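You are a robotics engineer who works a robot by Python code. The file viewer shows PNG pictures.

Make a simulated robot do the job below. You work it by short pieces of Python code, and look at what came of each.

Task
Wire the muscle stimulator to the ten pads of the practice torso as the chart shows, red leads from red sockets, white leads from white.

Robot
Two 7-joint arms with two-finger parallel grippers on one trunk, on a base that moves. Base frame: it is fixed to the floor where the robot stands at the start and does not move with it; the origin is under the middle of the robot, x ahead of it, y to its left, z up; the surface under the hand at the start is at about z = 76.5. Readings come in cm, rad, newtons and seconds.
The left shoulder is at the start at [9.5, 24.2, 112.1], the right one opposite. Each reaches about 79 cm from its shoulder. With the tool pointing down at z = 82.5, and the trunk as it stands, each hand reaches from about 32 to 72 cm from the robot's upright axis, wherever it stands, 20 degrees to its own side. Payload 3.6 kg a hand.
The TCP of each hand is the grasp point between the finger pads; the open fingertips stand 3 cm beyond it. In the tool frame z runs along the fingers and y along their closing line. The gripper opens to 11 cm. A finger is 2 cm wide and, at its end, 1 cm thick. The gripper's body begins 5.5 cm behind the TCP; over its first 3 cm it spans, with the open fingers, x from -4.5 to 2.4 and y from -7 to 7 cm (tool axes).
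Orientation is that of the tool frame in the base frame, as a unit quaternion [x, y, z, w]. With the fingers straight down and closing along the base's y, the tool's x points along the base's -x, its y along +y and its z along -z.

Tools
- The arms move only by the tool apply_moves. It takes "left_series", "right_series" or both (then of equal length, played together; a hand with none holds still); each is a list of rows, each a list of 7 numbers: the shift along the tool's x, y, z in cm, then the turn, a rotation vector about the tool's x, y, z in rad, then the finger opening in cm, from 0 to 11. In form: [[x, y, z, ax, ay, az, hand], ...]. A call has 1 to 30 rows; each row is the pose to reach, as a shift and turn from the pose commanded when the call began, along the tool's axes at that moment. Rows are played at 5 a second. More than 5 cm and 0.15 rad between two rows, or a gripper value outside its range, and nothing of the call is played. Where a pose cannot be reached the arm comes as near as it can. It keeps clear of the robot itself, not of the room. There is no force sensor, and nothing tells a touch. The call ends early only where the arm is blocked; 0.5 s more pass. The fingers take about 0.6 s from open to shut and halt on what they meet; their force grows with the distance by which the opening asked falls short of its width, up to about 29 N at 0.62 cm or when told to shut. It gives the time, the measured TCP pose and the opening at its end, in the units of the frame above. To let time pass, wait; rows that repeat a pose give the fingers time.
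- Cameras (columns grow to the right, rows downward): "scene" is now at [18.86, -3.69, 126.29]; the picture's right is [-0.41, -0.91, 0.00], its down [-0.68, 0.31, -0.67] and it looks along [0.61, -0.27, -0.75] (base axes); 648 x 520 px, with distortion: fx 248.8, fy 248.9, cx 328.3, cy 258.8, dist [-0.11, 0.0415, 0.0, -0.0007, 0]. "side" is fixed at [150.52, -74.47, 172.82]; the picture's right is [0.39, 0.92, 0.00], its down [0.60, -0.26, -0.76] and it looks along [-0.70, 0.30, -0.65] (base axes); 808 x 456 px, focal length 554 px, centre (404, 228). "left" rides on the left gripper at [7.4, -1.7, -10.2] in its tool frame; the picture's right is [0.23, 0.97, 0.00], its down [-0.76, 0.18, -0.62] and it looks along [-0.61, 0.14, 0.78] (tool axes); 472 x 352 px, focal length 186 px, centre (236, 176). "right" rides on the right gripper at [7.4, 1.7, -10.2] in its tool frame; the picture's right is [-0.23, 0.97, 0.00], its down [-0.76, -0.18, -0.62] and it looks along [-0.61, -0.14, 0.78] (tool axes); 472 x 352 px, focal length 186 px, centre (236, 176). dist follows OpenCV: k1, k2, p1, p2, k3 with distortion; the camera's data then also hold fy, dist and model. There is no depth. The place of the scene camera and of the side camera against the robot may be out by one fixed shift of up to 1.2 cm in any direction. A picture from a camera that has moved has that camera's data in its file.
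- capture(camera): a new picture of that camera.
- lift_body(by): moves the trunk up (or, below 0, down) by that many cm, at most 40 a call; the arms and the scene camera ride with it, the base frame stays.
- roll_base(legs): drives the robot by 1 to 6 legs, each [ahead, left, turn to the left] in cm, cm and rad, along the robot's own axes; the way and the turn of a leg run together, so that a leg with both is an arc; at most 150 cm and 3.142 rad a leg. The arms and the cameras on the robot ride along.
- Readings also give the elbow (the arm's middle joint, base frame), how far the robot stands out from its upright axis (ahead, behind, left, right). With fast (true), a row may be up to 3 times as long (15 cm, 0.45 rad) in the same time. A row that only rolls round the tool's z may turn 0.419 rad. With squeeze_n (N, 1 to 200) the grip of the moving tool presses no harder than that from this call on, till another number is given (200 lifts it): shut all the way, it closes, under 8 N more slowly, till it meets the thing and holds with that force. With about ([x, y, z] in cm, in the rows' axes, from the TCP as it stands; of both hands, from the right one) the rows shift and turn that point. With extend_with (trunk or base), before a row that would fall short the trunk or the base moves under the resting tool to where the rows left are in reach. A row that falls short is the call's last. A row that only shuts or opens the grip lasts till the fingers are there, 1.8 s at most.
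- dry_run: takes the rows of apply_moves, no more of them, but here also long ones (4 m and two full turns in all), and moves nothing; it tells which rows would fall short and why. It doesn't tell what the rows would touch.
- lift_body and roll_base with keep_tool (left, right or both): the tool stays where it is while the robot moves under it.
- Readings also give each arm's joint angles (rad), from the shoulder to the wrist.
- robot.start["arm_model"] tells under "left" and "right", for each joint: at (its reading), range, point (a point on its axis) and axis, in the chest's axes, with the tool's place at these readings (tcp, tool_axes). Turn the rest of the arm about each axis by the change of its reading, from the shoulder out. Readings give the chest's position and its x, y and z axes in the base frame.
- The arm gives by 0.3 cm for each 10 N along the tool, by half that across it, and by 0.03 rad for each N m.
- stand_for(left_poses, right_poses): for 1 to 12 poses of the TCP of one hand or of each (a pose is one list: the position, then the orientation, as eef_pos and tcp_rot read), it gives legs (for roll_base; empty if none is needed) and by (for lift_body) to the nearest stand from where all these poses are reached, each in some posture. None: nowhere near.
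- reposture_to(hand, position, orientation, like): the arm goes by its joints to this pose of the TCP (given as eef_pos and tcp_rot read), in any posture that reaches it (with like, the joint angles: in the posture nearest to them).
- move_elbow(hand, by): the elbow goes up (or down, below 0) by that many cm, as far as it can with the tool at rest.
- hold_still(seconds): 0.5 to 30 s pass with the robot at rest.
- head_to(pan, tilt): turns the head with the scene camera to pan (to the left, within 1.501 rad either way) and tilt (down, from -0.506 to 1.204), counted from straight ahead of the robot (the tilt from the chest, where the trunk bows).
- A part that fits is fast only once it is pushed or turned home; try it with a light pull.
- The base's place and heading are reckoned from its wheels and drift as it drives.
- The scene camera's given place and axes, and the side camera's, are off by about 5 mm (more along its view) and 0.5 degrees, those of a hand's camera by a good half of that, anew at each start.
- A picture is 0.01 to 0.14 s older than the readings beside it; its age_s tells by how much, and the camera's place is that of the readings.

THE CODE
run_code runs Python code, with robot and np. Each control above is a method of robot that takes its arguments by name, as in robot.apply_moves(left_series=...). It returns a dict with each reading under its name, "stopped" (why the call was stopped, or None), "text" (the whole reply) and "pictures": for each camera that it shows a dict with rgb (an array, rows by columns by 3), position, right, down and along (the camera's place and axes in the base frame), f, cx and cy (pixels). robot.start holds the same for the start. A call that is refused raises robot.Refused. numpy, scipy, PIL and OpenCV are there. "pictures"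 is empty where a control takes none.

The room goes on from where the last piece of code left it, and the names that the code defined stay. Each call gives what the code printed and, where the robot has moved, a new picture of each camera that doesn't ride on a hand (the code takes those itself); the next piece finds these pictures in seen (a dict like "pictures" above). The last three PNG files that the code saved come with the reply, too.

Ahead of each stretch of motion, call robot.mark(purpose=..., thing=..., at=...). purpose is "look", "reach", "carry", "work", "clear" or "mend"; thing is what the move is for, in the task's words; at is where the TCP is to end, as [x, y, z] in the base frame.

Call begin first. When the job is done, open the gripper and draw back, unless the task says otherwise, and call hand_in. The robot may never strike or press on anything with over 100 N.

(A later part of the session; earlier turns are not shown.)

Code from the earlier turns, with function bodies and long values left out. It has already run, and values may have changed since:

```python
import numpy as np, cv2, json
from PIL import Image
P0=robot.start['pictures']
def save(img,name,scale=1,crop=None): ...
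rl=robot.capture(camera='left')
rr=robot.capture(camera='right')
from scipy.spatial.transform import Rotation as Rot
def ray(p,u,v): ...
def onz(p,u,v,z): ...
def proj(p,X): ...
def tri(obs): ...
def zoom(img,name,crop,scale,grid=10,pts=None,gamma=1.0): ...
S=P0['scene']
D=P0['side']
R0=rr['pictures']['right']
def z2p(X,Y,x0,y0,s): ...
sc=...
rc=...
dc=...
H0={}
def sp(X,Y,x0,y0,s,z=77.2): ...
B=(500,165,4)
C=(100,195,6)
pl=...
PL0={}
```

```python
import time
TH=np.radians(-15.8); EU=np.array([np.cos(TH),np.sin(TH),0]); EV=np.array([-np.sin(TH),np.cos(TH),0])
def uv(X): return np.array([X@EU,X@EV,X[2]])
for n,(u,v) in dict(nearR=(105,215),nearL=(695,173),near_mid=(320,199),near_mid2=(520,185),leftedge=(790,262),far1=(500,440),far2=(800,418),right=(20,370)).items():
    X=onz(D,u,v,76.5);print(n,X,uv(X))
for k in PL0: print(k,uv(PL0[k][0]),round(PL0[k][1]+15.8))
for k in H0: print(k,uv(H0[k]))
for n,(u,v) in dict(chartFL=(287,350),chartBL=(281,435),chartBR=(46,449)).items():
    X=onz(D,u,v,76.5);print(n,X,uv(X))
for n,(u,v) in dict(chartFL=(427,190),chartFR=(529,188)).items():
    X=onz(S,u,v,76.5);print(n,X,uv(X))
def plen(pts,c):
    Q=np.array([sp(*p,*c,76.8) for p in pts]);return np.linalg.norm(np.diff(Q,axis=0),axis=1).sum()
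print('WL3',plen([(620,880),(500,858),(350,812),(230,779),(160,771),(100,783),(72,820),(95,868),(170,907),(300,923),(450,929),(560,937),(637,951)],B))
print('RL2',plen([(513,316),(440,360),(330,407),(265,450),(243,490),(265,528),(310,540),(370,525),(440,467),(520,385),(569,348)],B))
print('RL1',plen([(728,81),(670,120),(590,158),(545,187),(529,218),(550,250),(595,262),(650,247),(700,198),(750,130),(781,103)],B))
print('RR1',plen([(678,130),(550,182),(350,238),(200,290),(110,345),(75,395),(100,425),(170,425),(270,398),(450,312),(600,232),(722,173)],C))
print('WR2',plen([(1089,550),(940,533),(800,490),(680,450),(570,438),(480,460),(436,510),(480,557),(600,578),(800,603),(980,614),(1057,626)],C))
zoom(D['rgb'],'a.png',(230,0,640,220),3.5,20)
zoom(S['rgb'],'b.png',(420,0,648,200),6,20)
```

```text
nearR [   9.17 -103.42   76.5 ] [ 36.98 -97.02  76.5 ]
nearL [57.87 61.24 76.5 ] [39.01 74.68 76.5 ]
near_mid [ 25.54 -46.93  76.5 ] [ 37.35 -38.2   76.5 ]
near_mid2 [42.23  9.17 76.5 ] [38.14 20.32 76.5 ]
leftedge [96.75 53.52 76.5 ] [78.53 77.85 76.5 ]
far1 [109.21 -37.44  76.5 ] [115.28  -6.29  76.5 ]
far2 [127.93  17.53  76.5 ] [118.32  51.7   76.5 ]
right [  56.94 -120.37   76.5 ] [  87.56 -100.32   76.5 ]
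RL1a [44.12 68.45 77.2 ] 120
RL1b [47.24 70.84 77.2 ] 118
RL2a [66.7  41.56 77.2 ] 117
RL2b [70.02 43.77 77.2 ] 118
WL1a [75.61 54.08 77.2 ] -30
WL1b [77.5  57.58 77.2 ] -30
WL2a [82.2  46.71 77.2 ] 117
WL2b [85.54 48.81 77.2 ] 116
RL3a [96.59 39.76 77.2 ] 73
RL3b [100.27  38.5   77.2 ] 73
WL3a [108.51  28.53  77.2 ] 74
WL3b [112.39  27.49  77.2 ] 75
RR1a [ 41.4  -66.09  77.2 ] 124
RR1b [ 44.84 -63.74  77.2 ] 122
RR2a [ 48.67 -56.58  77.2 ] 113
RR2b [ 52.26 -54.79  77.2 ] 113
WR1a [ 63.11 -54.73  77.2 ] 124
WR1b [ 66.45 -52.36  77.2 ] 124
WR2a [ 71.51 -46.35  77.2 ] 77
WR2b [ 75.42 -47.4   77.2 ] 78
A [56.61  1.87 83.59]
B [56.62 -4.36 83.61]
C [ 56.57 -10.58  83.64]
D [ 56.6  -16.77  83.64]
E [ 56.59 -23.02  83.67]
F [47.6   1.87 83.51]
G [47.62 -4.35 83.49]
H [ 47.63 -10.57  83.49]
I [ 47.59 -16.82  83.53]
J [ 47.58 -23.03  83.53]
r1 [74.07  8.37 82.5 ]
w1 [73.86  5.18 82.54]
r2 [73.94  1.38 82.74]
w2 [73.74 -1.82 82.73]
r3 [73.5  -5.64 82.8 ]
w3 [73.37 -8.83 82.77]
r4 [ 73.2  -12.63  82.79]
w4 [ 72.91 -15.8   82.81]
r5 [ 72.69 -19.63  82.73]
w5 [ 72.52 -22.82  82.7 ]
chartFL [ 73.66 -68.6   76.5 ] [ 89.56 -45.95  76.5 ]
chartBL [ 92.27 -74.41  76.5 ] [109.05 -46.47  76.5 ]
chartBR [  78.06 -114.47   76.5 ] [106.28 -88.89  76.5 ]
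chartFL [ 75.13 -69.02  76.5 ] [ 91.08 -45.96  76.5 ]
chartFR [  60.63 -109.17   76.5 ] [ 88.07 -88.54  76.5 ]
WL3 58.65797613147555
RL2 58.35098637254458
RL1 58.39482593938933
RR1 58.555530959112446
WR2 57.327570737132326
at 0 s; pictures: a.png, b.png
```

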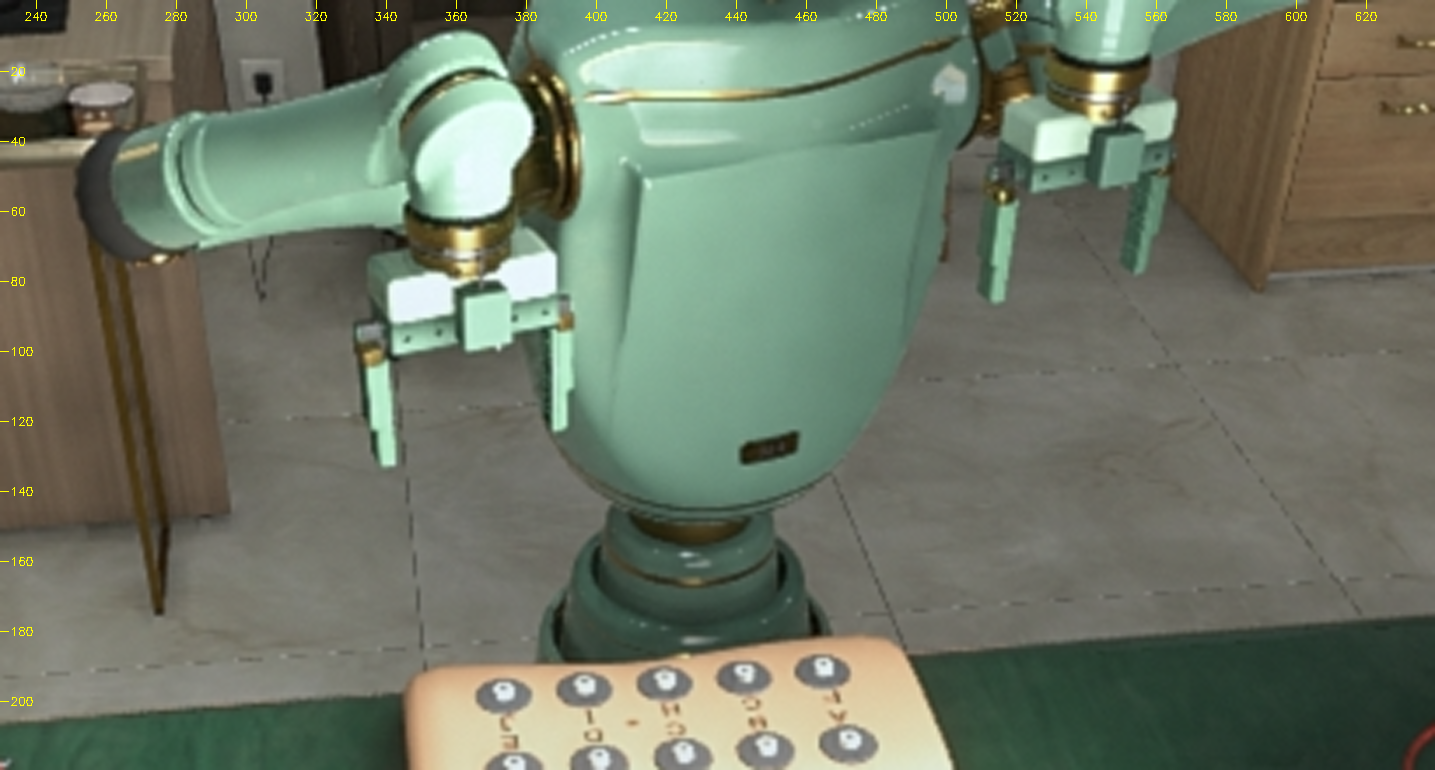

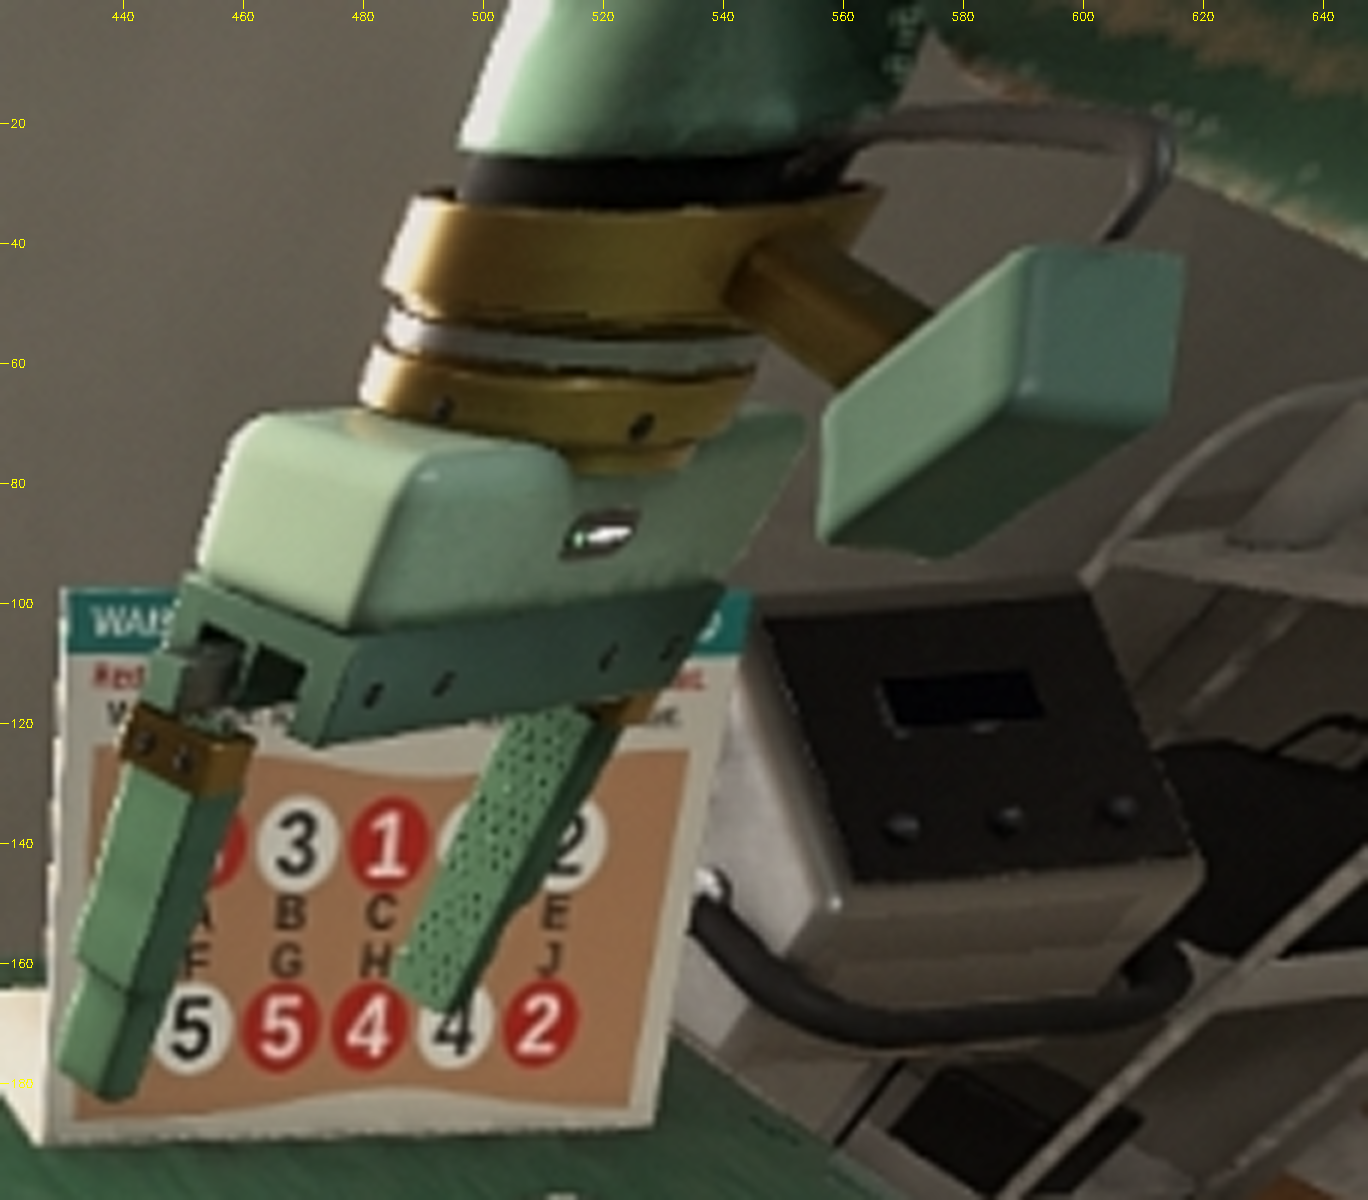

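```python
AM=robot.start['arm_model']
def skew(a): return np.array([[0,-a[2],a[1]],[a[2],0,-a[0]],[-a[1],a[0],0]])
MOD={}
for h in ('left','right'):
    m=AM[h]; ax=np.array(m['axis']);ax/=np.linalg.norm(ax,axis=1)[:,None]
    Rt=np.array(m['tool_axes']).T; U,_,Vt=np.linalg.svd(Rt)
    MOD[h]=dict(at=np.array(m['at']),rng=np.array(m['range']),pt=np.array(m['point']),ax=ax,K=[skew(a) for a in ax],tcp=np.array(m['tcp']),R=U@Vt)
print(MOD['right']['R'], np.array(robot.start['chest axes']))
def fk(h,q,full=False):
    m=MOD[h];R=np.eye(3);t=np.zeros(3);pts=[];axs=[]
    for i in range(7):
        pts.append(R@m['pt'][i]+t);axs.append(R@m['ax'][i])
        a=q[i]-m['at'][i];K=m['K'][i]
        Ri=np.eye(3)+np.sin(a)*K+(1-np.cos(a))*K@K
        t=R@(m['pt'][i]-Ri@m['pt'][i])+t;R=R@Ri
    p=R@m['tcp']+t;Rr=R@m['R']
    if full: return p,Rr,np.array(pts),np.array(axs)
    return p,Rr
def chest(r): return np.array(r['chest position'],float),np.array(r['chest axes']).T
cp,cR=chest(robot.start)
for h in ('left','right'):
    p,R_=fk(h,robot.start[h+'_joint angles']);print(h,cp+cR@p,cR@R_)
```

```text
[[-0.98 -0.    0.21]
 [-0.    1.   -0.  ]
 [-0.21 -0.   -0.98]] [[ 0.98  0.   -0.21]
 [ 0.    1.    0.  ]
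 [ 0.21 -0.    0.98]]
left [ 43.98   7.52 113.24] [[-1.  0. -0.]
 [ 0.  1. -0.]
 [ 0. -0. -1.]]
right [ 42.77 -37.62 109.77] [[-1. -0. -0.]
 [-0.  1. -0.]
 [ 0. -0. -1.]]
at 0 s; pictures: none, as the robot has not moved
```

```python
def rotvec(R): return Rot.from_matrix(R).as_rotvec()
def ik(h,p,R,q0,iters=60,marg=0.03,null=0.0):
    m=MOD[h];lo=m['rng'][:,0]+marg;hi=m['rng'][:,1]-marg;q=np.clip(np.array(q0,float),lo,hi)
    mid=(lo+hi)/2
    for it in range(iters):
        pp,RR,pts,axs=fk(h,q,True)
        e=np.r_[(p-pp)/20,rotvec(R@RR.T)]
        if np.linalg.norm(e)<5e-4 and (null==0 or it>5): break
        J=np.vstack([np.cross(axs,pp-pts).T/20,axs.T])
        n=np.linalg.norm(e)
        if n>0.5: e=e*0.5/n
        act=np.ones(7,bool)
        for _ in range(3):
            Ja=J*act
            Pi=Ja.T@np.linalg.inv(Ja@Ja.T+2e-3*np.eye(6))
            dq=Pi@e
            if null: dq+= (np.eye(7)-Pi@Ja)@(act*null*(-((q-mid)/((hi-lo)/2))**5))
            bad=((q+dq<lo)&(q<=lo+1e-6))|((q+dq>hi)&(q>=hi-1e-6))
            if not bad.any(): break
            act&=~bad
        q=np.clip(q+dq,lo,hi)
    pp,RR=fk(h,q)
    return q,np.linalg.norm(p-pp),np.linalg.norm(rotvec(R@RR.T))
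def toolR(az,el,camup):
    # z points along azimuth az (deg), el degrees below the horizontal; camera (+x) on upper or lower side
    a=np.radians(az);e=np.radians(el)
    z=np.array([np.cos(a)*np.cos(e),np.sin(a)*np.cos(e),-np.sin(e)])
    up=np.array([np.cos(a)*np.sin(e),np.sin(a)*np.sin(e),np.cos(e)])
    x=up if camup else -up
    return np.stack([x,np.cross(z,x),z],1)
def pose7(p,R): return [float(v) for v in list(p)+list(Rot.from_matrix(R).as_quat())]
for k in PL0:
    if k.endswith('a'):
        X,az=PL0[k]
        for h in ('left','right'):
            out=[]
            for cu in (True,False):
                R=toolR(az,45,cu);p=X-2.3*R[:,2]
                r=robot.stand_for(**{h+'_poses':[pose7(p,R)]})
                out.append((r.get('legs'),r.get('by')))
            print(k,h,out)
print(r)
for k in ('r1','w5','A','E','F','J'):
    for h in ('left','right'):
        out=[]
        for az in (-60,-16,30,74):
          for cu in (True,False):
            R=toolR(az,45,cu);p=H0[k]+[0,0,1.6]-2.3*R[:,2]
            r=robot.stand_for(**{h+'_poses':[pose7(p,R)]})
            out.append((az,'U' if cu else 'D',r.get('legs'),r.get('by')))
        print(k,h,out)
```

```text
RL1a left [([[7.5, 0.0, 0.0]], -10.0), ([[7.5, 0.0, 0.0]], -10.0)]
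RL1a right [([[22.5, 30.0, 0.0]], -10.0), ([[22.5, 30.0, 0.0]], -10.0)]
RL2a left [([[7.5, 0.0, 0.0], [0.0, 0.0, -0.262]], -20.0), ([[7.5, 0.0, 0.0], [0.0, 0.0, -0.262]], -20.0)]
RL2a right [([[15.0, 15.0, 0.0], [0.0, 0.0, 0.262]], -10.0), ([[15.0, 15.0, 0.0], [0.0, 0.0, 0.262]], -10.0)]
WL1a left [([[7.5, 7.5, 0.0], [0.0, 0.0, -0.262]], -20.0), ([[7.5, 7.5, 0.0], [0.0, 0.0, -0.262]], -20.0)]
WL1a right [([[30.0, 45.0, 0.0]], 0.0), ([[30.0, 45.0, 0.0]], 0.0)]
WL2a left [([[22.5, 15.0, 0.0], [0.0, 0.0, -1.047]], -10.0), ([[22.5, 15.0, 0.0], [0.0, 0.0, -1.047]], -10.0)]
WL2a right [([[22.5, 15.0, 0.0], [0.0, 0.0, 0.524]], -10.0), ([[22.5, 15.0, 0.0], [0.0, 0.0, 0.524]], -10.0)]
RL3a left [([[22.5, 15.0, 0.0], [0.0, 0.0, -1.047]], -10.0), ([[22.5, 15.0, 0.0], [0.0, 0.0, -1.047]], -10.0)]
RL3a right [([[22.5, 7.5, 0.0], [0.0, 0.0, 1.047]], -10.0), ([[22.5, 7.5, 0.0], [0.0, 0.0, 1.047]], -10.0)]
WL3a left [([[120.0, -82.5, 0.0], [0.0, 0.0, 0.262]], -10.0), ([[120.0, -82.5, 0.0], [0.0, 0.0, 0.262]], -10.0)]
WL3a right [(None, None), (None, None)]
RR1a left [([[0.0, -67.5, 0.0], [0.0, 0.0, -0.262]], 0.0), ([[0.0, -67.5, 0.0], [0.0, 0.0, -0.262]], 0.0)]
RR1a right [([[7.5, -22.5, 0.0]], 0.0), ([[7.5, -22.5, 0.0]], 0.0)]
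RR2a left [([[0.0, -60.0, 0.0], [0.0, 0.0, -0.262]], -10.0), ([[0.0, -60.0, 0.0], [0.0, 0.0, -0.262]], -10.0)]
RR2a right [([[7.5, -15.0, 0.0]], -10.0), ([[7.5, -15.0, 0.0]], -10.0)]
WR1a left [([[0.0, -37.5, 0.0], [0.0, 0.0, -1.047]], -20.0), ([[0.0, -60.0, 0.0], [0.0, 0.0, -0.524]], -10.0)]
WR1a right [([[7.5, -22.5, 0.0]], -10.0), ([[7.5, -22.5, 0.0]], -10.0)]
WR2a left [([[0.0, -60.0, 0.0], [0.0, 0.0, -0.262]], -10.0), ([[0.0, -60.0, 0.0], [0.0, 0.0, -0.262]], -10.0)]
WR2a right [([[7.5, -15.0, 0.0]], -10.0), ([[7.5, -15.0, 0.0]], -10.0)]
{'stopped': None, 'text': 'legs: [[7.5, -15.0, 0.0]]\nby: -10.0', 'legs': [[7.5, -15.0, 0.0]], 'by': -10.0, 'pictures': {}}
r1 left [(-60, 'U', [[7.5, -7.5, 0.0]], -10.0), (-60, 'D', [[7.5, -7.5, 0.0]], -10.0), (-16, 'U', [[7.5, -7.5, 0.0]], -10.0), (-16, 'D', [[7.5, -7.5, 0.0]], -10.0), (30, 'U', [[15.0, -15.0, 0.0]], 0.0), (30, 'D', [[15.0, -15.0, 0.0]], 0.0), (74, 'U', [[15.0, -15.0, 0.0], [0.0, 0.0, -0.524]], 0.0), (74, 'D', [[15.0, -15.0, 0.0], [0.0, 0.0, -0.524]], 0.0)]
r1 right [(-60, 'U', [[7.5, 7.5, 0.0]], -10.0), (-60, 'D', [[7.5, 7.5, 0.0]], -10.0), (-16, 'U', [], -10.0), (-16, 'D', [], -10.0), (30, 'U', [], -10.0), (30, 'D', [], -10.0), (74, 'U', [[7.5, 0.0, 0.0]], -10.0), (74, 'D', [[7.5, 0.0, 0.0]], -10.0)]
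w5 left [(-60, 'U', [[7.5, -22.5, 0.0]], -10.0), (-60, 'D', [[7.5, -22.5, 0.0]], -10.0), (-16, 'U', [[7.5, -22.5, 0.0]], -10.0), (-16, 'D', [[7.5, -22.5, 0.0]], -10.0), (30, 'U', [[7.5, -45.0, 0.0]], 0.0), (30, 'D', [[7.5, -45.0, 0.0]], 0.0), (74, 'U', [[7.5, -15.0, 0.0], [0.0, 0.0, -1.047]], -10.0), (74, 'D', [[7.5, -15.0, 0.0], [0.0, 0.0, -1.047]], -10.0)]
w5 right [(-60, 'U', [], 0.0), (-60, 'D', [], 0.0), (-16, 'U', [], 0.0), (-16, 'D', [], 0.0), (30, 'U', [], -10.0), (30, 'D', [], -10.0), (74, 'U', [[7.5, -7.5, 0.0]], -10.0), (74, 'D', [[7.5, -7.5, 0.0]], -10.0)]
A left [(-60, 'U', [], 0.0), (-60, 'D', [], 0.0), (-16, 'U', [], 0.0), (-16, 'D', [], 0.0), (30, 'U', [[7.5, -7.5, 0.0]], 0.0), (30, 'D', [[0.0, -7.5, 0.0]], -10.0), (74, 'U', [[15.0, -15.0, 0.0]], 0.0), (74, 'D', [[15.0, -15.0, 0.0]], 0.0)]
A right [(-60, 'U', [], 0.0), (-60, 'D', [[0.0, 7.5, 0.0]], 0.0), (-16, 'U', [], 0.0), (-16, 'D', [], 0.0), (30, 'U', [], 0.0), (30, 'D', [], 0.0), (74, 'U', [], 0.0), (74, 'D', [], 0.0)]
E left [(-60, 'U', [[0.0, -15.0, 0.0]], 0.0), (-60, 'D', [[0.0, -15.0, 0.0]], 0.0), (-16, 'U', [[7.5, -15.0, 0.0]], 0.0), (-16, 'D', [[7.5, -15.0, 0.0]], 0.0), (30, 'U', [[7.5, -30.0, 0.0]], 0.0), (30, 'D', [[7.5, -30.0, 0.0]], 0.0), (74, 'U', [[7.5, -37.5, 0.0]], 0.0), (74, 'D', [[7.5, -37.5, 0.0]], 0.0)]
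E right [(-60, 'U', [], 0.0), (-60, 'D', [], 0.0), (-16, 'U', [], 0.0), (-16, 'D', [], 0.0), (30, 'U', [], 0.0), (30, 'D', [], 0.0), (74, 'U', [], 0.0), (74, 'D', [], 0.0)]
F left [(-60, 'U', [], 0.0), (-60, 'D', [], 0.0), (-16, 'U', [], 0.0), (-16, 'D', [], 0.0), (30, 'U', [], -10.0), (30, 'D', [[-7.5, -7.5, 0.0]], 0.0), (74, 'U', [[7.5, -7.5, 0.0]], -10.0), (74, 'D', [[7.5, -7.5, 0.0]], -10.0)]
F right [(-60, 'U', [], 0.0), (-60, 'D', [], -10.0), (-16, 'U', [], 0.0), (-16, 'D', [], 0.0), (30, 'U', [], 0.0), (30, 'D', [], 0.0), (74, 'U', [], 0.0), (74, 'D', [], 0.0)]
J left [(-60, 'U', [[0.0, -7.5, 0.0]], 0.0), (-60, 'D', [[0.0, -7.5, 0.0]], 0.0), (-16, 'U', [[-7.5, -15.0, 0.0]], 0.0), (-16, 'D', [[0.0, -15.0, 0.0]], 0.0), (30, 'U', [[0.0, -30.0, 0.0]], 0.0), (30, 'D', [[0.0, -22.5, 0.0], [0.0, 0.0, -0.262]], 0.0), (74, 'U', [[0.0, -37.5, 0.0]], 0.0), (74, 'D', [[0.0, -37.5, 0.0]], 0.0)]
J right [(-60, 'U', [], 0.0), (-60, 'D', [], 0.0), (-16, 'U', [], 10.0), (-16, 'D', [], 10.0), (30, 'U', [], 0.0), (30, 'D', [], 0.0), (74, 'U', [], 0.0), (74, 'D', [], 0.0)]
at 0 s; pictures: scene, side
```

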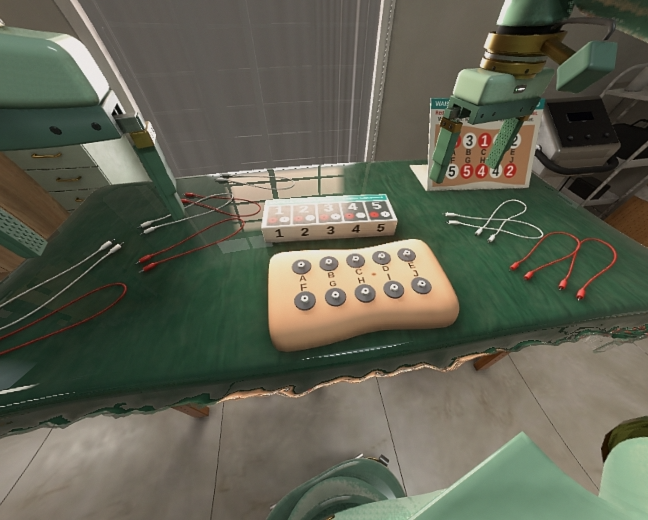

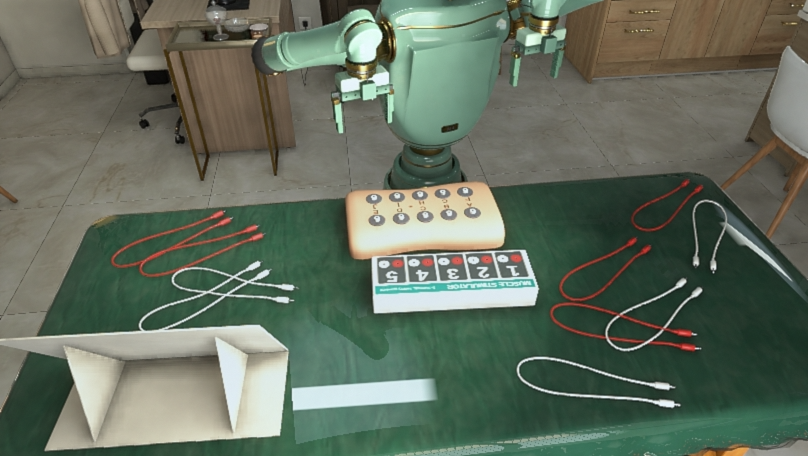

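```python
for n,(u,v) in dict(legL=(205,413),legR=(480,365),basefront=(345,459),basefront2=(385,460)).items():
    for z in (0,20,30):
        X=onz(S,u,v,z);print(n,z,X,uv(X))
for z in (50,60,65,70,75,80,90,100,112): print(z,proj(D,[0,0,z]),proj(D,[10,0,z]),proj(D,[15,0,z]),proj(D,[20,0,z]))
for u,v in [(300,395),(400,370),(225,400),(500,349)]:
    o,d=ray(S,u,v); t=(37.7-o@EU)/(d@EU); print('edge bottom',uv(o+t*d))
zoom(S['rgb'],'a.png',(140,320,560,520),3.3,20,gamma=0.7)
zoom(D['rgb'],'b.png',(0,0,808,456),1.8,50,gamma=0.7)
```

```text
legL 0 [58.93 39.61  0.  ] [45.92 54.16  0.  ]
legL 20 [52.59 32.75 20.  ] [41.68 45.83 20.  ]
legL 30 [49.41 29.32 30.  ] [39.56 41.67 30.  ]
legR 0 [ 22.9 -90.9   0. ] [ 46.79 -81.23   0.  ]
legR 20 [ 22.26 -77.09  20.  ] [ 42.41 -68.11  20.  ]
legR 30 [ 21.94 -70.18  30.  ] [ 40.22 -61.56  30.  ]
basefront 0 [ 18.37 -11.06   0.  ] [20.68 -5.64  0.  ]
basefront 20 [18.45 -9.89 20.  ] [20.44 -4.49 20.  ]
basefront 30 [18.48 -9.31 30.  ] [20.32 -3.92 30.  ]
basefront2 0 [ 11.12 -25.78   0.  ] [ 17.72 -21.78   0.  ]
basefront2 20 [ 12.34 -22.28  20.  ] [ 17.95 -18.08  20.  ]
basefront2 30 [ 12.96 -20.53  30.  ] [ 18.06 -16.23  30.  ]
50 [428.31 187.02] [440.07 202.09] [446.26 210.03] [452.68 218.25]
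60 [429.09 164.68] [441.28 179.45] [447.7  187.24] [454.37 195.33]
65 [429.5  152.96] [441.91 167.55] [448.46 175.26] [455.26 183.26]
70 [429.93 140.85] [442.57 155.25] [449.25 162.85] [456.19 170.75]
75 [430.37 128.33] [443.25 142.5 ] [450.06 150.  ] [457.14 157.79]
80 [430.83 115.38] [443.95 129.3 ] [450.9  136.68] [458.13 144.35]
90 [431.78  88.08] [445.44 101.43] [452.68 108.52] [460.23 115.89]
100 [432.82  58.76] [447.04  71.4 ] [454.61  78.13] [462.5   85.14]
112 [434.16  20.57] [449.13  32.16] [457.12  38.34] [465.48  44.8 ]
edge bottom [37.7   7.32 45.45]
edge bottom [ 37.7  -21.61  54.84]
edge bottom [37.7  27.66 51.33]
edge bottom [ 37.7  -53.06  56.11]
at 0 s; pictures: a.png, b.png
```

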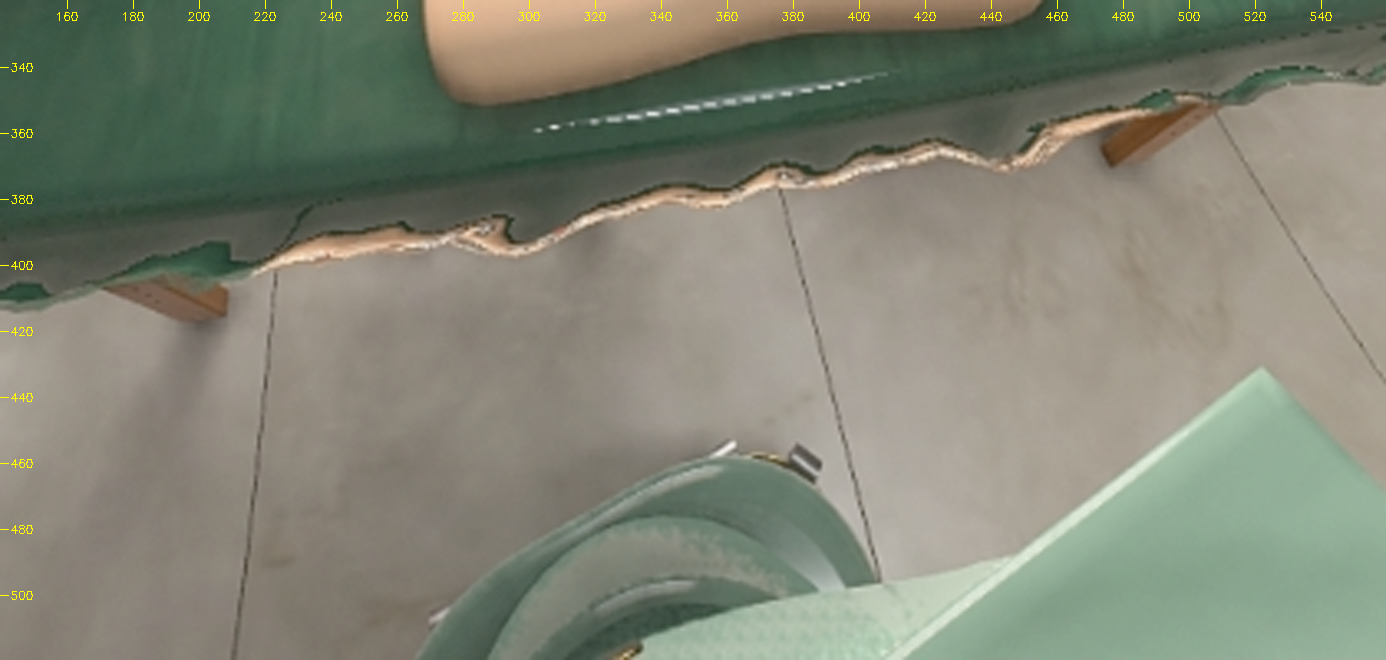

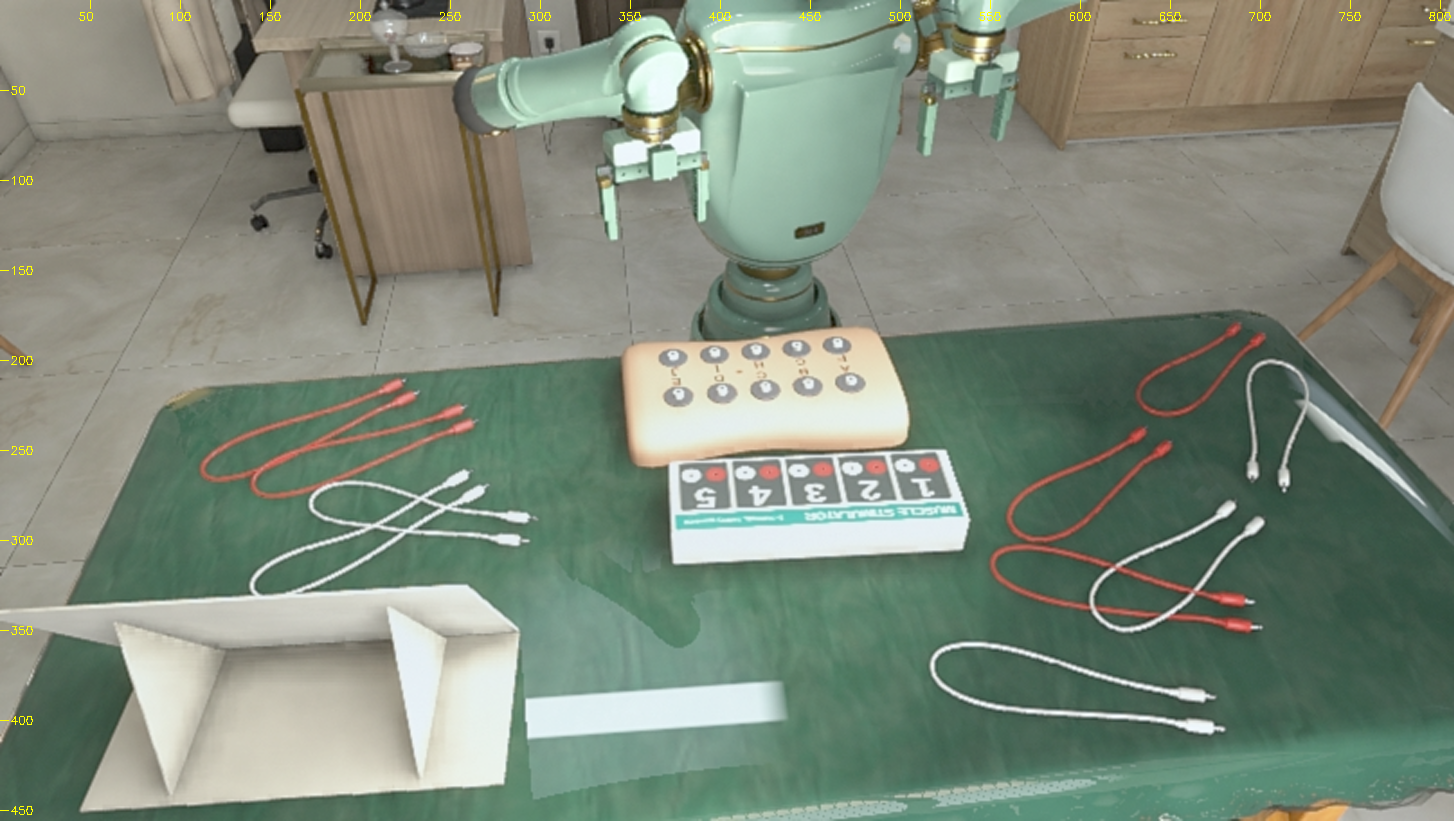

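```python
def Rz(a): c,s=np.cos(a),np.sin(a);return np.array([[c,-s,0],[s,c,0],[0,0,1]])
def Ry(a): c,s=np.cos(a),np.sin(a);return np.array([[c,0,s],[0,1,0],[-s,0,c]])
def xyz(u,v,z): return u*EU+v*EV+np.array([0,0,z])
def chest_model(ub,vb,hd,bow):
    b=np.radians(bow);Rh=Rz(TH+np.radians(hd))
    return xyz(ub,vb,0)+Rh@np.array([36.3*np.sin(b),0,76.98+36.3*np.cos(b)]),Rh@Ry(b)
for h in ('left',):
    _,_,pts,axs=fk(h,MOD[h]['at'],True)
    print('upper',np.linalg.norm(pts[3]-pts[1]),'fore',np.linalg.norm(pts[5]-pts[3]))
rng=np.random.default_rng(0)
def sols(h,p,R,ch,n=14):
    cp,cR=ch;pc=cR.T@(p-cp);Rc=cR.T@R;m=MOD[h];out=[]
    if np.linalg.norm(pc-19*Rc[:,2]-m['pt'][1])>66: return out
    for i in range(n):
        q0=np.array([rng.uniform(0.5,2.5),rng.uniform(0.2,1.5),rng.uniform(-1.8,0.5),rng.uniform(0.7,1.9),rng.uniform(-2.5,2.5),rng.choice([-1.5,1.5]),rng.uniform(-2.5,2.5)])
        q,ep,er=ik(h,pc,Rc,q0,40,null=0.05)
        if ep<0.1 and er<0.01:
            _,_,pts,_=fk(h,q,True);el=cp+cR@pts[3]
            mg=np.min(np.minimum(q-m['rng'][:,0],m['rng'][:,1]-q))
            if el[2]>88: out.append((mg,q,el))
    return sorted(out,key=lambda t:-t[0])
THE=42
def pickpose(X,az,el=THE):
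    R=toolR(az,el,True);return X-2.3*R[:,2],R
def inspose(Hh,az_t,el=THE):
    R=toolR(az_t-15.8,90-el,False);return Hh+[0,0,1.7]-2.3*R[:,2],R
t0=time.time()
for st in [(7,0,0,40),(10,0,-15,45),(10,-5,-15,55)]:
    ch=chest_model(*st);print('stance',st,uv(ch[0]))
    for k in ('WL1a','RL1a','RL2b','WL2b','RL3b','WL3b'):
        s=sols('left',*pickpose(*PL0[k]),ch,8);print(' ',k,(round(s[0][0],2),s[0][1],uv(s[0][2])) if s else None)
    for k,az in (('w3',-55),('r1',-55),('B',-30),('E',-30),('J',-40)):
        s=sols('left',*inspose(H0[k],az),ch,8);print(' ',k,(round(s[0][0],2),s[0][1],uv(s[0][2])) if s else None)
print(time.time()-t0)
```

```text
upper 31.34158898333012 fore 28.93823940740003
stance (7, 0, 0, 40) [ 30.33  -0.   104.79]
  WL1a (np.float64(1.06), array([ 1.06,  1.5 , -0.68,  1.39, -0.99,  0.81, -1.37]), array([ 35.34,  55.2 , 100.65]))
  RL1a (np.float64(0.52), array([ 2.37,  1.88, -2.05,  1.95,  1.51, -2.2 , -0.11]), array([ 24.94,  54.7 , 101.49]))
  RL2b (np.float64(0.27), array([ 2.41,  0.75, -2.19,  1.52, -2.59,  2.34,  1.93]), array([ 56.2 ,  43.81, 105.25]))
  WL2b None
  RL3b None
  WL3b None
  w3 (np.float64(0.62), array([ 1.75,  0.24, -1.12,  1.9 ,  1.3 , -1.6 ,  0.93]), array([59.37, 29.02, 89.41]))
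  r1 (np.float64(0.39), array([ 1.53,  0.69, -0.8 ,  2.12,  1.54, -1.56,  0.61]), array([52.03, 42.43, 88.03]))
  B (np.float64(0.03), array([ 1.91,  0.11, -1.48,  2.48,  2.72,  2.56, -2.65]), array([61.28, 24.6 , 92.88]))
  E None
  J None
stance (10, 0, -15, 45) [ 34.79  -6.64 102.65]
  WL1a (np.float64(0.59), array([ 1.23,  1.97, -1.5 ,  1.34,  0.14,  1.02, -2.33]), array([ 46.33,  46.21, 110.01]))
  RL1a (np.float64(0.29), array([ 1.58,  2.27, -1.81,  1.85, -2.52,  1.26,  2.01]), array([ 36.12,  44.61, 113.34]))
  RL2b (np.float64(0.36), array([ 0.21,  1.92,  0.01,  1.94, -2.5 ,  2.13,  2.1 ]), array([ 57.91,  42.6 , 108.57]))
  WL2b (np.float64(0.42), array([ 2.47,  0.18,  2.14,  1.09, -0.11,  1.14,  1.36]), array([ 73.67,  16.12, 103.11]))
  RL3b (np.float64(0.79), array([ 1.75,  0.77, -0.72,  1.06,  0.87, -2.08, -0.92]), array([67.77, 30.58, 89.64]))
  WL3b None
  w3 (np.float64(0.09), array([ 2.62,  0.82, -1.89,  2.43, -2.53,  1.12, -2.28]), array([ 69.74,  30.76, 106.46]))
  r1 None
  B None
  E (np.float64(0.08), array([ 2.25, -0.22, -1.54,  2.21,  2.78,  2.77, -2.39]), array([68.6 , -0.52, 98.25]))
  J None
stance (10, -5, -15, 55) [ 38.72 -12.7   97.8 ]
  WL1a (np.float64(0.56), array([ 1.55,  2.  , -1.61,  1.1 , -0.09,  1.33, -2.32]), array([ 48.05,  40.45, 104.85]))
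  RL1a (np.float64(0.37), array([ 0.35,  2.2 , -1.63,  1.65, -1.04, -0.01,  2.  ]), array([ 61.68,  34.17, 109.36]))
  RL2b (np.float64(0.31), array([ 1.1 ,  1.96, -0.64,  2.01, -2.55,  2.13,  1.91]), array([ 54.51,  38.66, 106.76]))
  WL2b (np.float64(0.25), array([2.72, 0.23, 2.  , 1.21, 0.03, 1.04, 1.17]), array([ 77.05,  12.02, 100.6 ]))
  RL3b (np.float64(0.77), array([ 2.08,  1.09, -1.03,  1.28,  1.21, -2.09, -0.84]), array([68.1 , 31.84, 90.21]))
  WL3b None
  w3 None
  r1 None
  B None
  E (np.float64(0.04), array([ 2.81, -0.21, -1.43,  2.42,  2.3 , -2.53, -2.96]), array([ 71.28,  -6.16, 104.74]))
  J (np.float64(0.03), array([-0.47, -0.37, -1.79,  2.43, -1.25, -1.31,  0.26]), array([15.51,  4.16, 92.99]))
4.1122331619262695
at 0 s; pictures: none, as the robot has not moved
```

```python
from scipy.spatial.transform import Slerp
ST=dict(robot.start)
CMD={h:(np.array(ST[h+'_eef_pos'],float),Rot.from_quat(ST[h+'_tcp_rot']).as_matrix()) for h in ('left','right')}
GRIP={'left':11.0,'right':11.0}
def meas(h,r=None):
    r=r or ST
    return np.array(r[h+'_eef_pos'],float),Rot.from_quat(r[h+'_tcp_rot']).as_matrix()
def to_rows(base,poses):
    p0,R0=base
    return [[float(v) for v in list(R0.T@(p-p0))+list(rotvec(R0.T@R))+[g]] for p,R,g in poses]
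def interp(a,b,n,ease=False):
    (p0,R0,g0),(p1,R1,g1)=a,b;rv=rotvec(R0.T@R1);out=[]
    for i in range(1,n+1):
        s=i/n
        out.append((p0+(p1-p0)*s,R0@Rot.from_rotvec(rv*s).as_matrix(),g0+(g1-g0)*s))
    return out
def nsteps(a,b,dp=4.5,da=0.14):
    return max(1,int(np.ceil(max(np.linalg.norm(a[0]-b[0])/dp,np.linalg.norm(rotvec(a[1].T@b[1]))/da))))
a=(*CMD['left'],11.);b=(np.array([55,15,100.]),toolR(-60,55,False),4.)
r=robot.dry_run(left_series=to_rows(CMD['left'],interp(a,b,nsteps(a,b))))
print(r)
b=(np.array([75,35,100.]),toolR(-46,55,True),4.)
r=robot.dry_run(left_series=to_rows(CMD['left'],interp(a,b,nsteps(a,b))))
print(r)
```

```text
{'stopped': None, 'text': 'every row is in reach', 'every row is in reach': '', 'pictures': {}}
{'stopped': None, 'text': 'left hand would fall short: row 17 (row 17: the arm is stretched; short by 1.2 cm and 0.052 rad; the last pose is in reach with the trunk moved by -5.0 cm; with extend_with the robot looks for a place from which the rows are in reach)', 'left hand would fall short': 'row 17 (row 17: the arm is stretched; short by 1.2 cm and 0.052 rad; the last pose is in reach with the trunk moved by -5.0 cm; with extend_with the robot looks for a place from which the rows are in reach)', 'pictures': {}}
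at 0 s; pictures: scene, side
```

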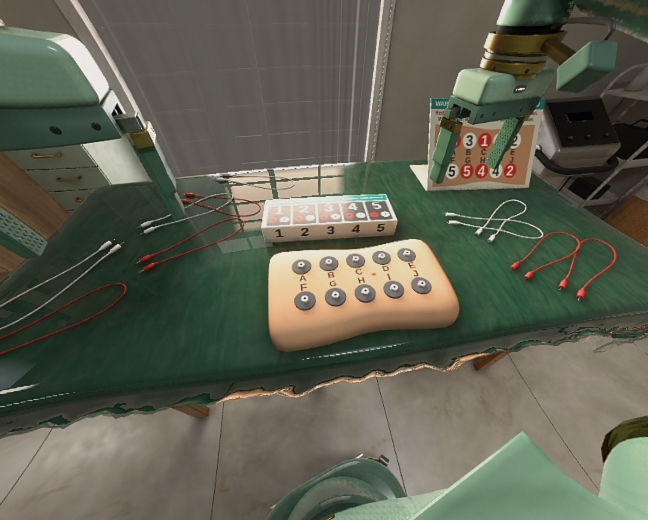

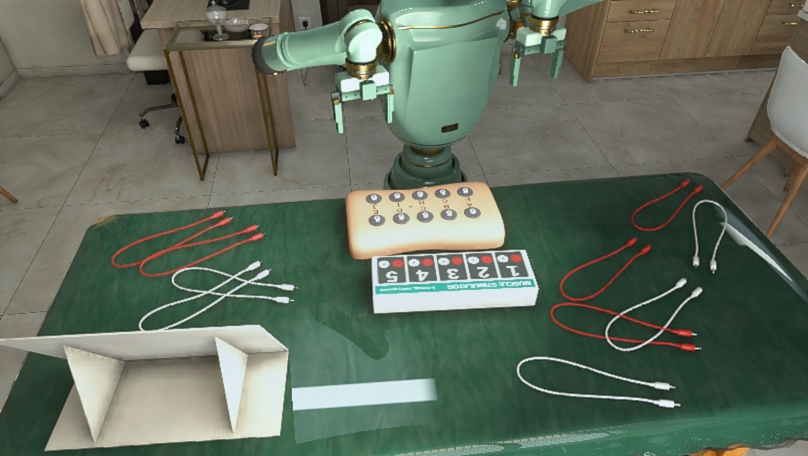

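```python
def rot(a,t):
    K=skew(a);return np.eye(3)+np.sin(t)*K+(1-np.cos(t))*K@K
def sp1(w,p,q):
    u=p-w*(w@p);v=q-w*(w@q);return np.arctan2(w@np.cross(u,v),u@v)
def sp2(w1,w2,p,q):
    c=w1@w2;al=(c*(w2@p)-w1@q)/(c*c-1);be=(c*(w1@q)-w2@p)/(c*c-1);x=np.cross(w1,w2)
    g=(p@p-al*al-be*be-2*al*be*c)/(x@x)
    if g<0: return []
    out=[]
    for s in (1,-1):
        z=al*w1+be*w2+s*np.sqrt(g)*x;out.append((sp1(w1,z,q),sp1(w2,p,z)))
    return out
def dec3(w1,w2,w3,R):
    out=[]
    for a,b in sp2(w1,w2,w3,R@w3):
        M=(rot(w1,a)@rot(w2,b)).T@R;x=np.cross(w3,w2);out.append((a,b,sp1(w3,x,M@x)))
    return out
def wrap(a): return (a+np.pi)%(2*np.pi)-np.pi
def allik(h,p,R,ch,psis=np.radians(np.arange(-180,180,10))):
    cp,cR=ch;m=MOD[h];pc=cR.T@(p-cp);Rc=cR.T@R
    Sh=m['pt'][1];W0=m['pt'][5];Rd=Rc@m['R'].T;W=pc+Rd@(W0-m['tcp']);L=np.linalg.norm(W-Sh)
    q4s=np.linspace(0.25,2.5133,60)
    if 'dtab' not in m: m['dtab']=np.array([np.linalg.norm(m['pt'][3]+rot(m['ax'][3],q-m['at'][3])@(W0-m['pt'][3])-Sh) for q in q4s])
    dt=m['dtab']
    if L>dt.max() or L<dt.min(): return []
    i0=int(np.argmax(dt));q4=np.interp(L,dt[i0:][::-1],q4s[i0:][::-1]);R4=rot(m['ax'][3],q4-m['at'][3])
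    W1=m['pt'][3]+R4@(W0-m['pt'][3])-Sh;a=W1/np.linalg.norm(W1);b=(W-Sh)/L
    e0=m['pt'][3]-Sh;e0=e0-a*(a@e0);e0/=np.linalg.norm(e0)
    dn=cR.T@np.array([0,0,-1.]);dn=dn-b*(b@dn);dn/=np.linalg.norm(dn)
    out=[];sg=1 if h=='left' else -1
    for ps in psis:   # 0: elbow down, +90: elbow outward
        e1=rot(b,sg*ps)@dn
        Rs=np.stack([b,e1,np.cross(b,e1)],1)@np.stack([a,e0,np.cross(a,e0)],0)
        el=cp+cR@(Sh+Rs@(m['pt'][3]-Sh))
        ws=dec3(*m['ax'][4:7],(Rs@R4).T@Rd)
        for s3 in dec3(*m['ax'][:3],Rs):
            for w3 in ws:
                q=wrap(np.r_[s3,q4-m['at'][3],w3]+m['at'])
                mg=np.min(np.minimum(q-m['rng'][:,0],m['rng'][:,1]-q))
                if mg>0: out.append((round(np.degrees(ps)),mg,q,el))
    return out
def summ(h,p,R,ch,zmin=90,psis=np.radians(np.arange(0,171,10))):
    s=[t for t in allik(h,p,R,ch,psis) if t[3][2]>zmin and t[2][2]<1.0]
    txt=''
    for sg in (-1,1):
        ss=[t for t in s if t[2][5]*sg>0 and t[1]>0.08]
        if ss: txt+=' br%+d:'%sg+' '.join('%d(%.1f,%.1f,%.1f)'%(t[0],*t[2][4:]) for t in ss[::max(1,len(ss)//3)])+' q4 %.2f|'%ss[0][2][3]
    return txt
ch=chest(robot.start);print([ (t[0],t[2]) for t in allik('left',*CMD['left'],ch) if abs(t[2][2]+1.67)<0.15])
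print([ (t[0],t[2]) for t in allik('right',*CMD['right'],ch) if abs(t[2][2]+1.57)<0.15])
for st,ks in [((8,-3,0,40),('WL1a','RL1a','RL2b')),((10,0,0,52),('WL2b','RL3b','WL3a')),((14,3,-20,55),('WL2b','RL3b','WL3a','WL3b'))]:
    ch=chest_model(*st);print(st)
    for k in ks: print(' ',k,summ('left',*pickpose(*PL0[k]),ch))
for st,ks in [((8,-3,0,40),(('w3',-55),('r1',-55))),((8,-3,0,25),(('w3',-55),('r1',-55),('B',-50),('E',-60))),((8,-3,0,10),(('w3',-55),('r1',-55),('B',-30),('B',-60),('E',-50),('J',-60)))]:
    ch=chest_model(*st);print(st)
    for k,az in ks: print(' ',k,az,summ('left',*inspose(H0[k],az),ch))
```

```text
[(100, array([ 2.27,  0.44, -1.53,  1.74,  2.81, -2.15,  2.11])), (100, array([ 2.27,  0.44, -1.53,  1.74, -1.83,  2.15, -2.53])), (110, array([ 2.41,  0.43, -1.7 ,  1.74,  2.81, -1.97,  1.93])), (110, array([ 2.41,  0.43, -1.7 ,  1.74, -1.63,  1.97, -2.5 ]))]
[(80, array([ 2.23,  1.25, -1.55,  1.91, -2.28,  2.52,  2.86]))]
(8, -3, 0, 40)
  WL1a  br-1:70(2.2,-1.3,2.5) 90(2.5,-1.0,2.3) 140(-2.7,-0.8,1.5) 160(-2.2,-0.9,1.3) q4 1.28| br+1:70(-1.7,1.3,-1.4) 100(-1.0,0.9,-1.5) 130(-0.2,0.8,-1.9) 160(0.5,0.9,-2.4) q4 1.28|
  RL1a  br-1:80(1.3,-2.4,-0.4) 100(1.4,-2.1,-0.3) 130(1.5,-1.7,-0.2) 160(1.5,-1.2,-0.2) q4 1.86| br+1:80(2.7,2.4,1.0) 140(-2.5,1.5,2.1) 160(-2.3,1.2,2.3) q4 1.86|
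  RL2b  br-1:100(2.3,-2.8,0.7) 110(2.2,-2.5,0.5) 120(2.2,-2.2,0.4) 120(2.2,-2.2,0.4) 130(2.2,-2.0,0.3) q4 1.55| br+1:120(-2.5,2.2,2.0) 120(-2.5,2.2,2.0) 130(-2.3,2.0,2.1) q4 1.55|
(10, 0, 0, 52)
  WL2b  br-1:100(2.2,-2.7,0.3) 110(2.2,-2.5,0.2) 120(2.2,-2.3,0.1) 130(2.3,-2.1,0.0) q4 1.10| br+1:120(-2.6,2.3,1.6) 130(-2.3,2.1,1.7) q4 1.10|
  RL3b  br-1:70(1.1,-2.2,-0.7) 90(1.4,-2.0,-0.7) 110(1.6,-1.9,-0.7) 130(1.8,-1.7,-0.7) q4 0.93| br+1:70(2.8,2.2,0.9) 110(-2.7,1.9,1.3) 120(-2.5,1.8,1.4) 130(-2.3,1.7,1.5) q4 0.93|
  WL3a 
(14, 3, -20, 55)
  WL2b  br-1:100(2.2,-2.7,0.4) 120(2.1,-2.2,0.1) 140(2.1,-1.8,-0.1) 160(2.2,-1.5,-0.2) q4 1.60| br+1:120(-2.6,2.2,1.7) 140(-2.2,1.8,1.9) 160(-1.8,1.5,2.0) q4 1.60|
  RL3b  br-1:80(1.5,-2.4,-0.5) 100(1.6,-2.1,-0.4) 120(1.6,-1.8,-0.4) 140(1.7,-1.5,-0.5) q4 1.63| br+1:120(-2.6,1.8,1.6) 130(-2.5,1.6,1.7) 140(-2.3,1.5,1.8) 150(-2.1,1.3,1.9) q4 1.63|
  WL3a  br-1:80(1.4,-2.4,-0.5) 100(1.6,-2.1,-0.5) 120(1.8,-1.9,-0.5) 130(1.9,-1.8,-0.5) q4 1.17| br+1:110(-2.8,2.0,1.3) 120(-2.6,1.9,1.5) 120(-2.6,1.9,1.5) 130(-2.4,1.8,1.5) q4 1.17|
  WL3b  br-1:70(1.2,-2.2,-0.7) 90(1.4,-2.1,-0.7) 110(1.7,-1.9,-0.7) 130(1.9,-1.7,-0.7) q4 0.83| br+1:70(2.8,2.2,0.9) 110(-2.7,1.9,1.3) 120(-2.5,1.8,1.3) 130(-2.3,1.7,1.4) q4 0.83|
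(8, -3, 0, 40)
  w3 -55  br-1:70(1.3,-1.4,1.0) 90(1.3,-1.1,1.1) 110(1.2,-0.8,1.2) 130(1.1,-0.5,1.4) q4 2.00| br+1:80(-2.5,1.3,-2.8) 100(-2.4,1.0,-2.5) 120(-2.3,0.7,-2.2) 140(-2.5,0.4,-1.7) q4 2.00|
  r1 -55  br-1:70(1.6,-1.3,0.6) 100(1.5,-0.8,0.6) 120(1.4,-0.4,0.7) q4 2.17| br+1:110(-2.0,0.6,-2.8) 110(-2.0,0.6,-2.8) 120(-2.0,0.4,-2.7) 120(-2.0,0.4,-2.7) 130(-2.1,0.2,-2.4) q4 2.17|
(8, -3, 0, 25)
  w3 -55  br-1:50(1.2,-1.4,0.6) 80(1.3,-1.0,0.7) 110(1.3,-0.6,0.8) 140(1.0,-0.2,1.3) q4 1.65| br+1:50(-2.7,1.4,2.9) 100(-2.2,0.8,-2.7) 120(-2.1,0.5,-2.5) 140(-2.2,0.2,-1.9) q4 1.65|
  r1 -55  br-1:50(1.5,-1.5,0.2) 80(1.6,-1.0,0.3) 110(1.6,-0.5,0.2) 130(1.8,-0.2,0.1) q4 1.80| br+1:50(-2.5,1.5,2.5) 60(-2.4,1.3,2.7) 70(-2.2,1.2,2.8) 80(-2.1,1.0,2.9) q4 1.80|
  B -50  br-1:60(1.1,-1.7,1.3) 90(1.0,-1.3,1.5) 120(0.8,-1.0,1.9) q4 2.38|
  E -60  br-1:50(1.1,-1.7,1.1) 80(1.1,-1.3,1.3) 110(1.1,-1.0,1.6) 140(0.9,-0.6,2.0) q4 1.85| br+1:80(-2.8,1.3,-2.6) 100(-2.6,1.1,-2.2) 120(-2.5,0.8,-1.9) 140(-2.6,0.6,-1.5) q4 1.85|
(8, -3, 0, 10)
  w3 -55  br-1:0(0.9,-1.6,-0.1) 50(1.3,-1.2,0.1) 100(1.7,-0.6,0.2) q4 1.14| br+1:30(-2.8,1.4,2.4) 50(-2.5,1.2,2.6) 70(-2.2,1.0,2.8) 130(-1.0,0.3,2.8) q4 1.14|
  r1 -55  br-1:0(1.2,-1.8,-0.2) 40(1.5,-1.4,-0.1) 80(1.8,-0.9,-0.1) 120(2.4,-0.4,-0.5) q4 1.31| br+1:30(-2.7,1.5,2.1) 60(-2.2,1.2,2.4) 90(-1.7,0.8,2.6) 120(-0.9,0.4,2.4) q4 1.31|
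  B -30  br-1:50(0.9,-1.8,1.4) 80(1.0,-1.5,1.7) 110(0.9,-1.2,2.0) 140(0.8,-0.9,2.4) q4 2.08|
  B -60  br-1:50(1.2,-1.5,0.6) 80(1.2,-1.0,0.7) 110(1.0,-0.6,1.1) q4 1.99| br+1:50(-2.7,1.5,2.8) 100(-2.4,0.8,-2.6) 120(-2.6,0.5,-2.1) q4 1.99|
  E -50  br-1:30(0.8,-1.6,0.8) 60(1.0,-1.4,1.1) 90(1.1,-1.1,1.3) 120(1.1,-0.8,1.6) q4 1.55| br+1:80(-2.8,1.2,-2.6) 100(-2.6,1.0,-2.3) 120(-2.5,0.8,-2.0) q4 1.55|
  J -60  br-1:40(0.9,-1.6,0.9) 70(1.0,-1.4,1.2) 100(1.0,-1.0,1.5) 130(0.9,-0.7,1.9) q4 1.81| br+1:90(-2.8,1.1,-2.4) 100(-2.7,1.0,-2.2) 110(-2.7,0.9,-2.0) 120(-2.6,0.8,-1.8) 130(-2.7,0.7,-1.6) q4 1.81|
at 0 s; pictures: none, as the robot has not moved
```

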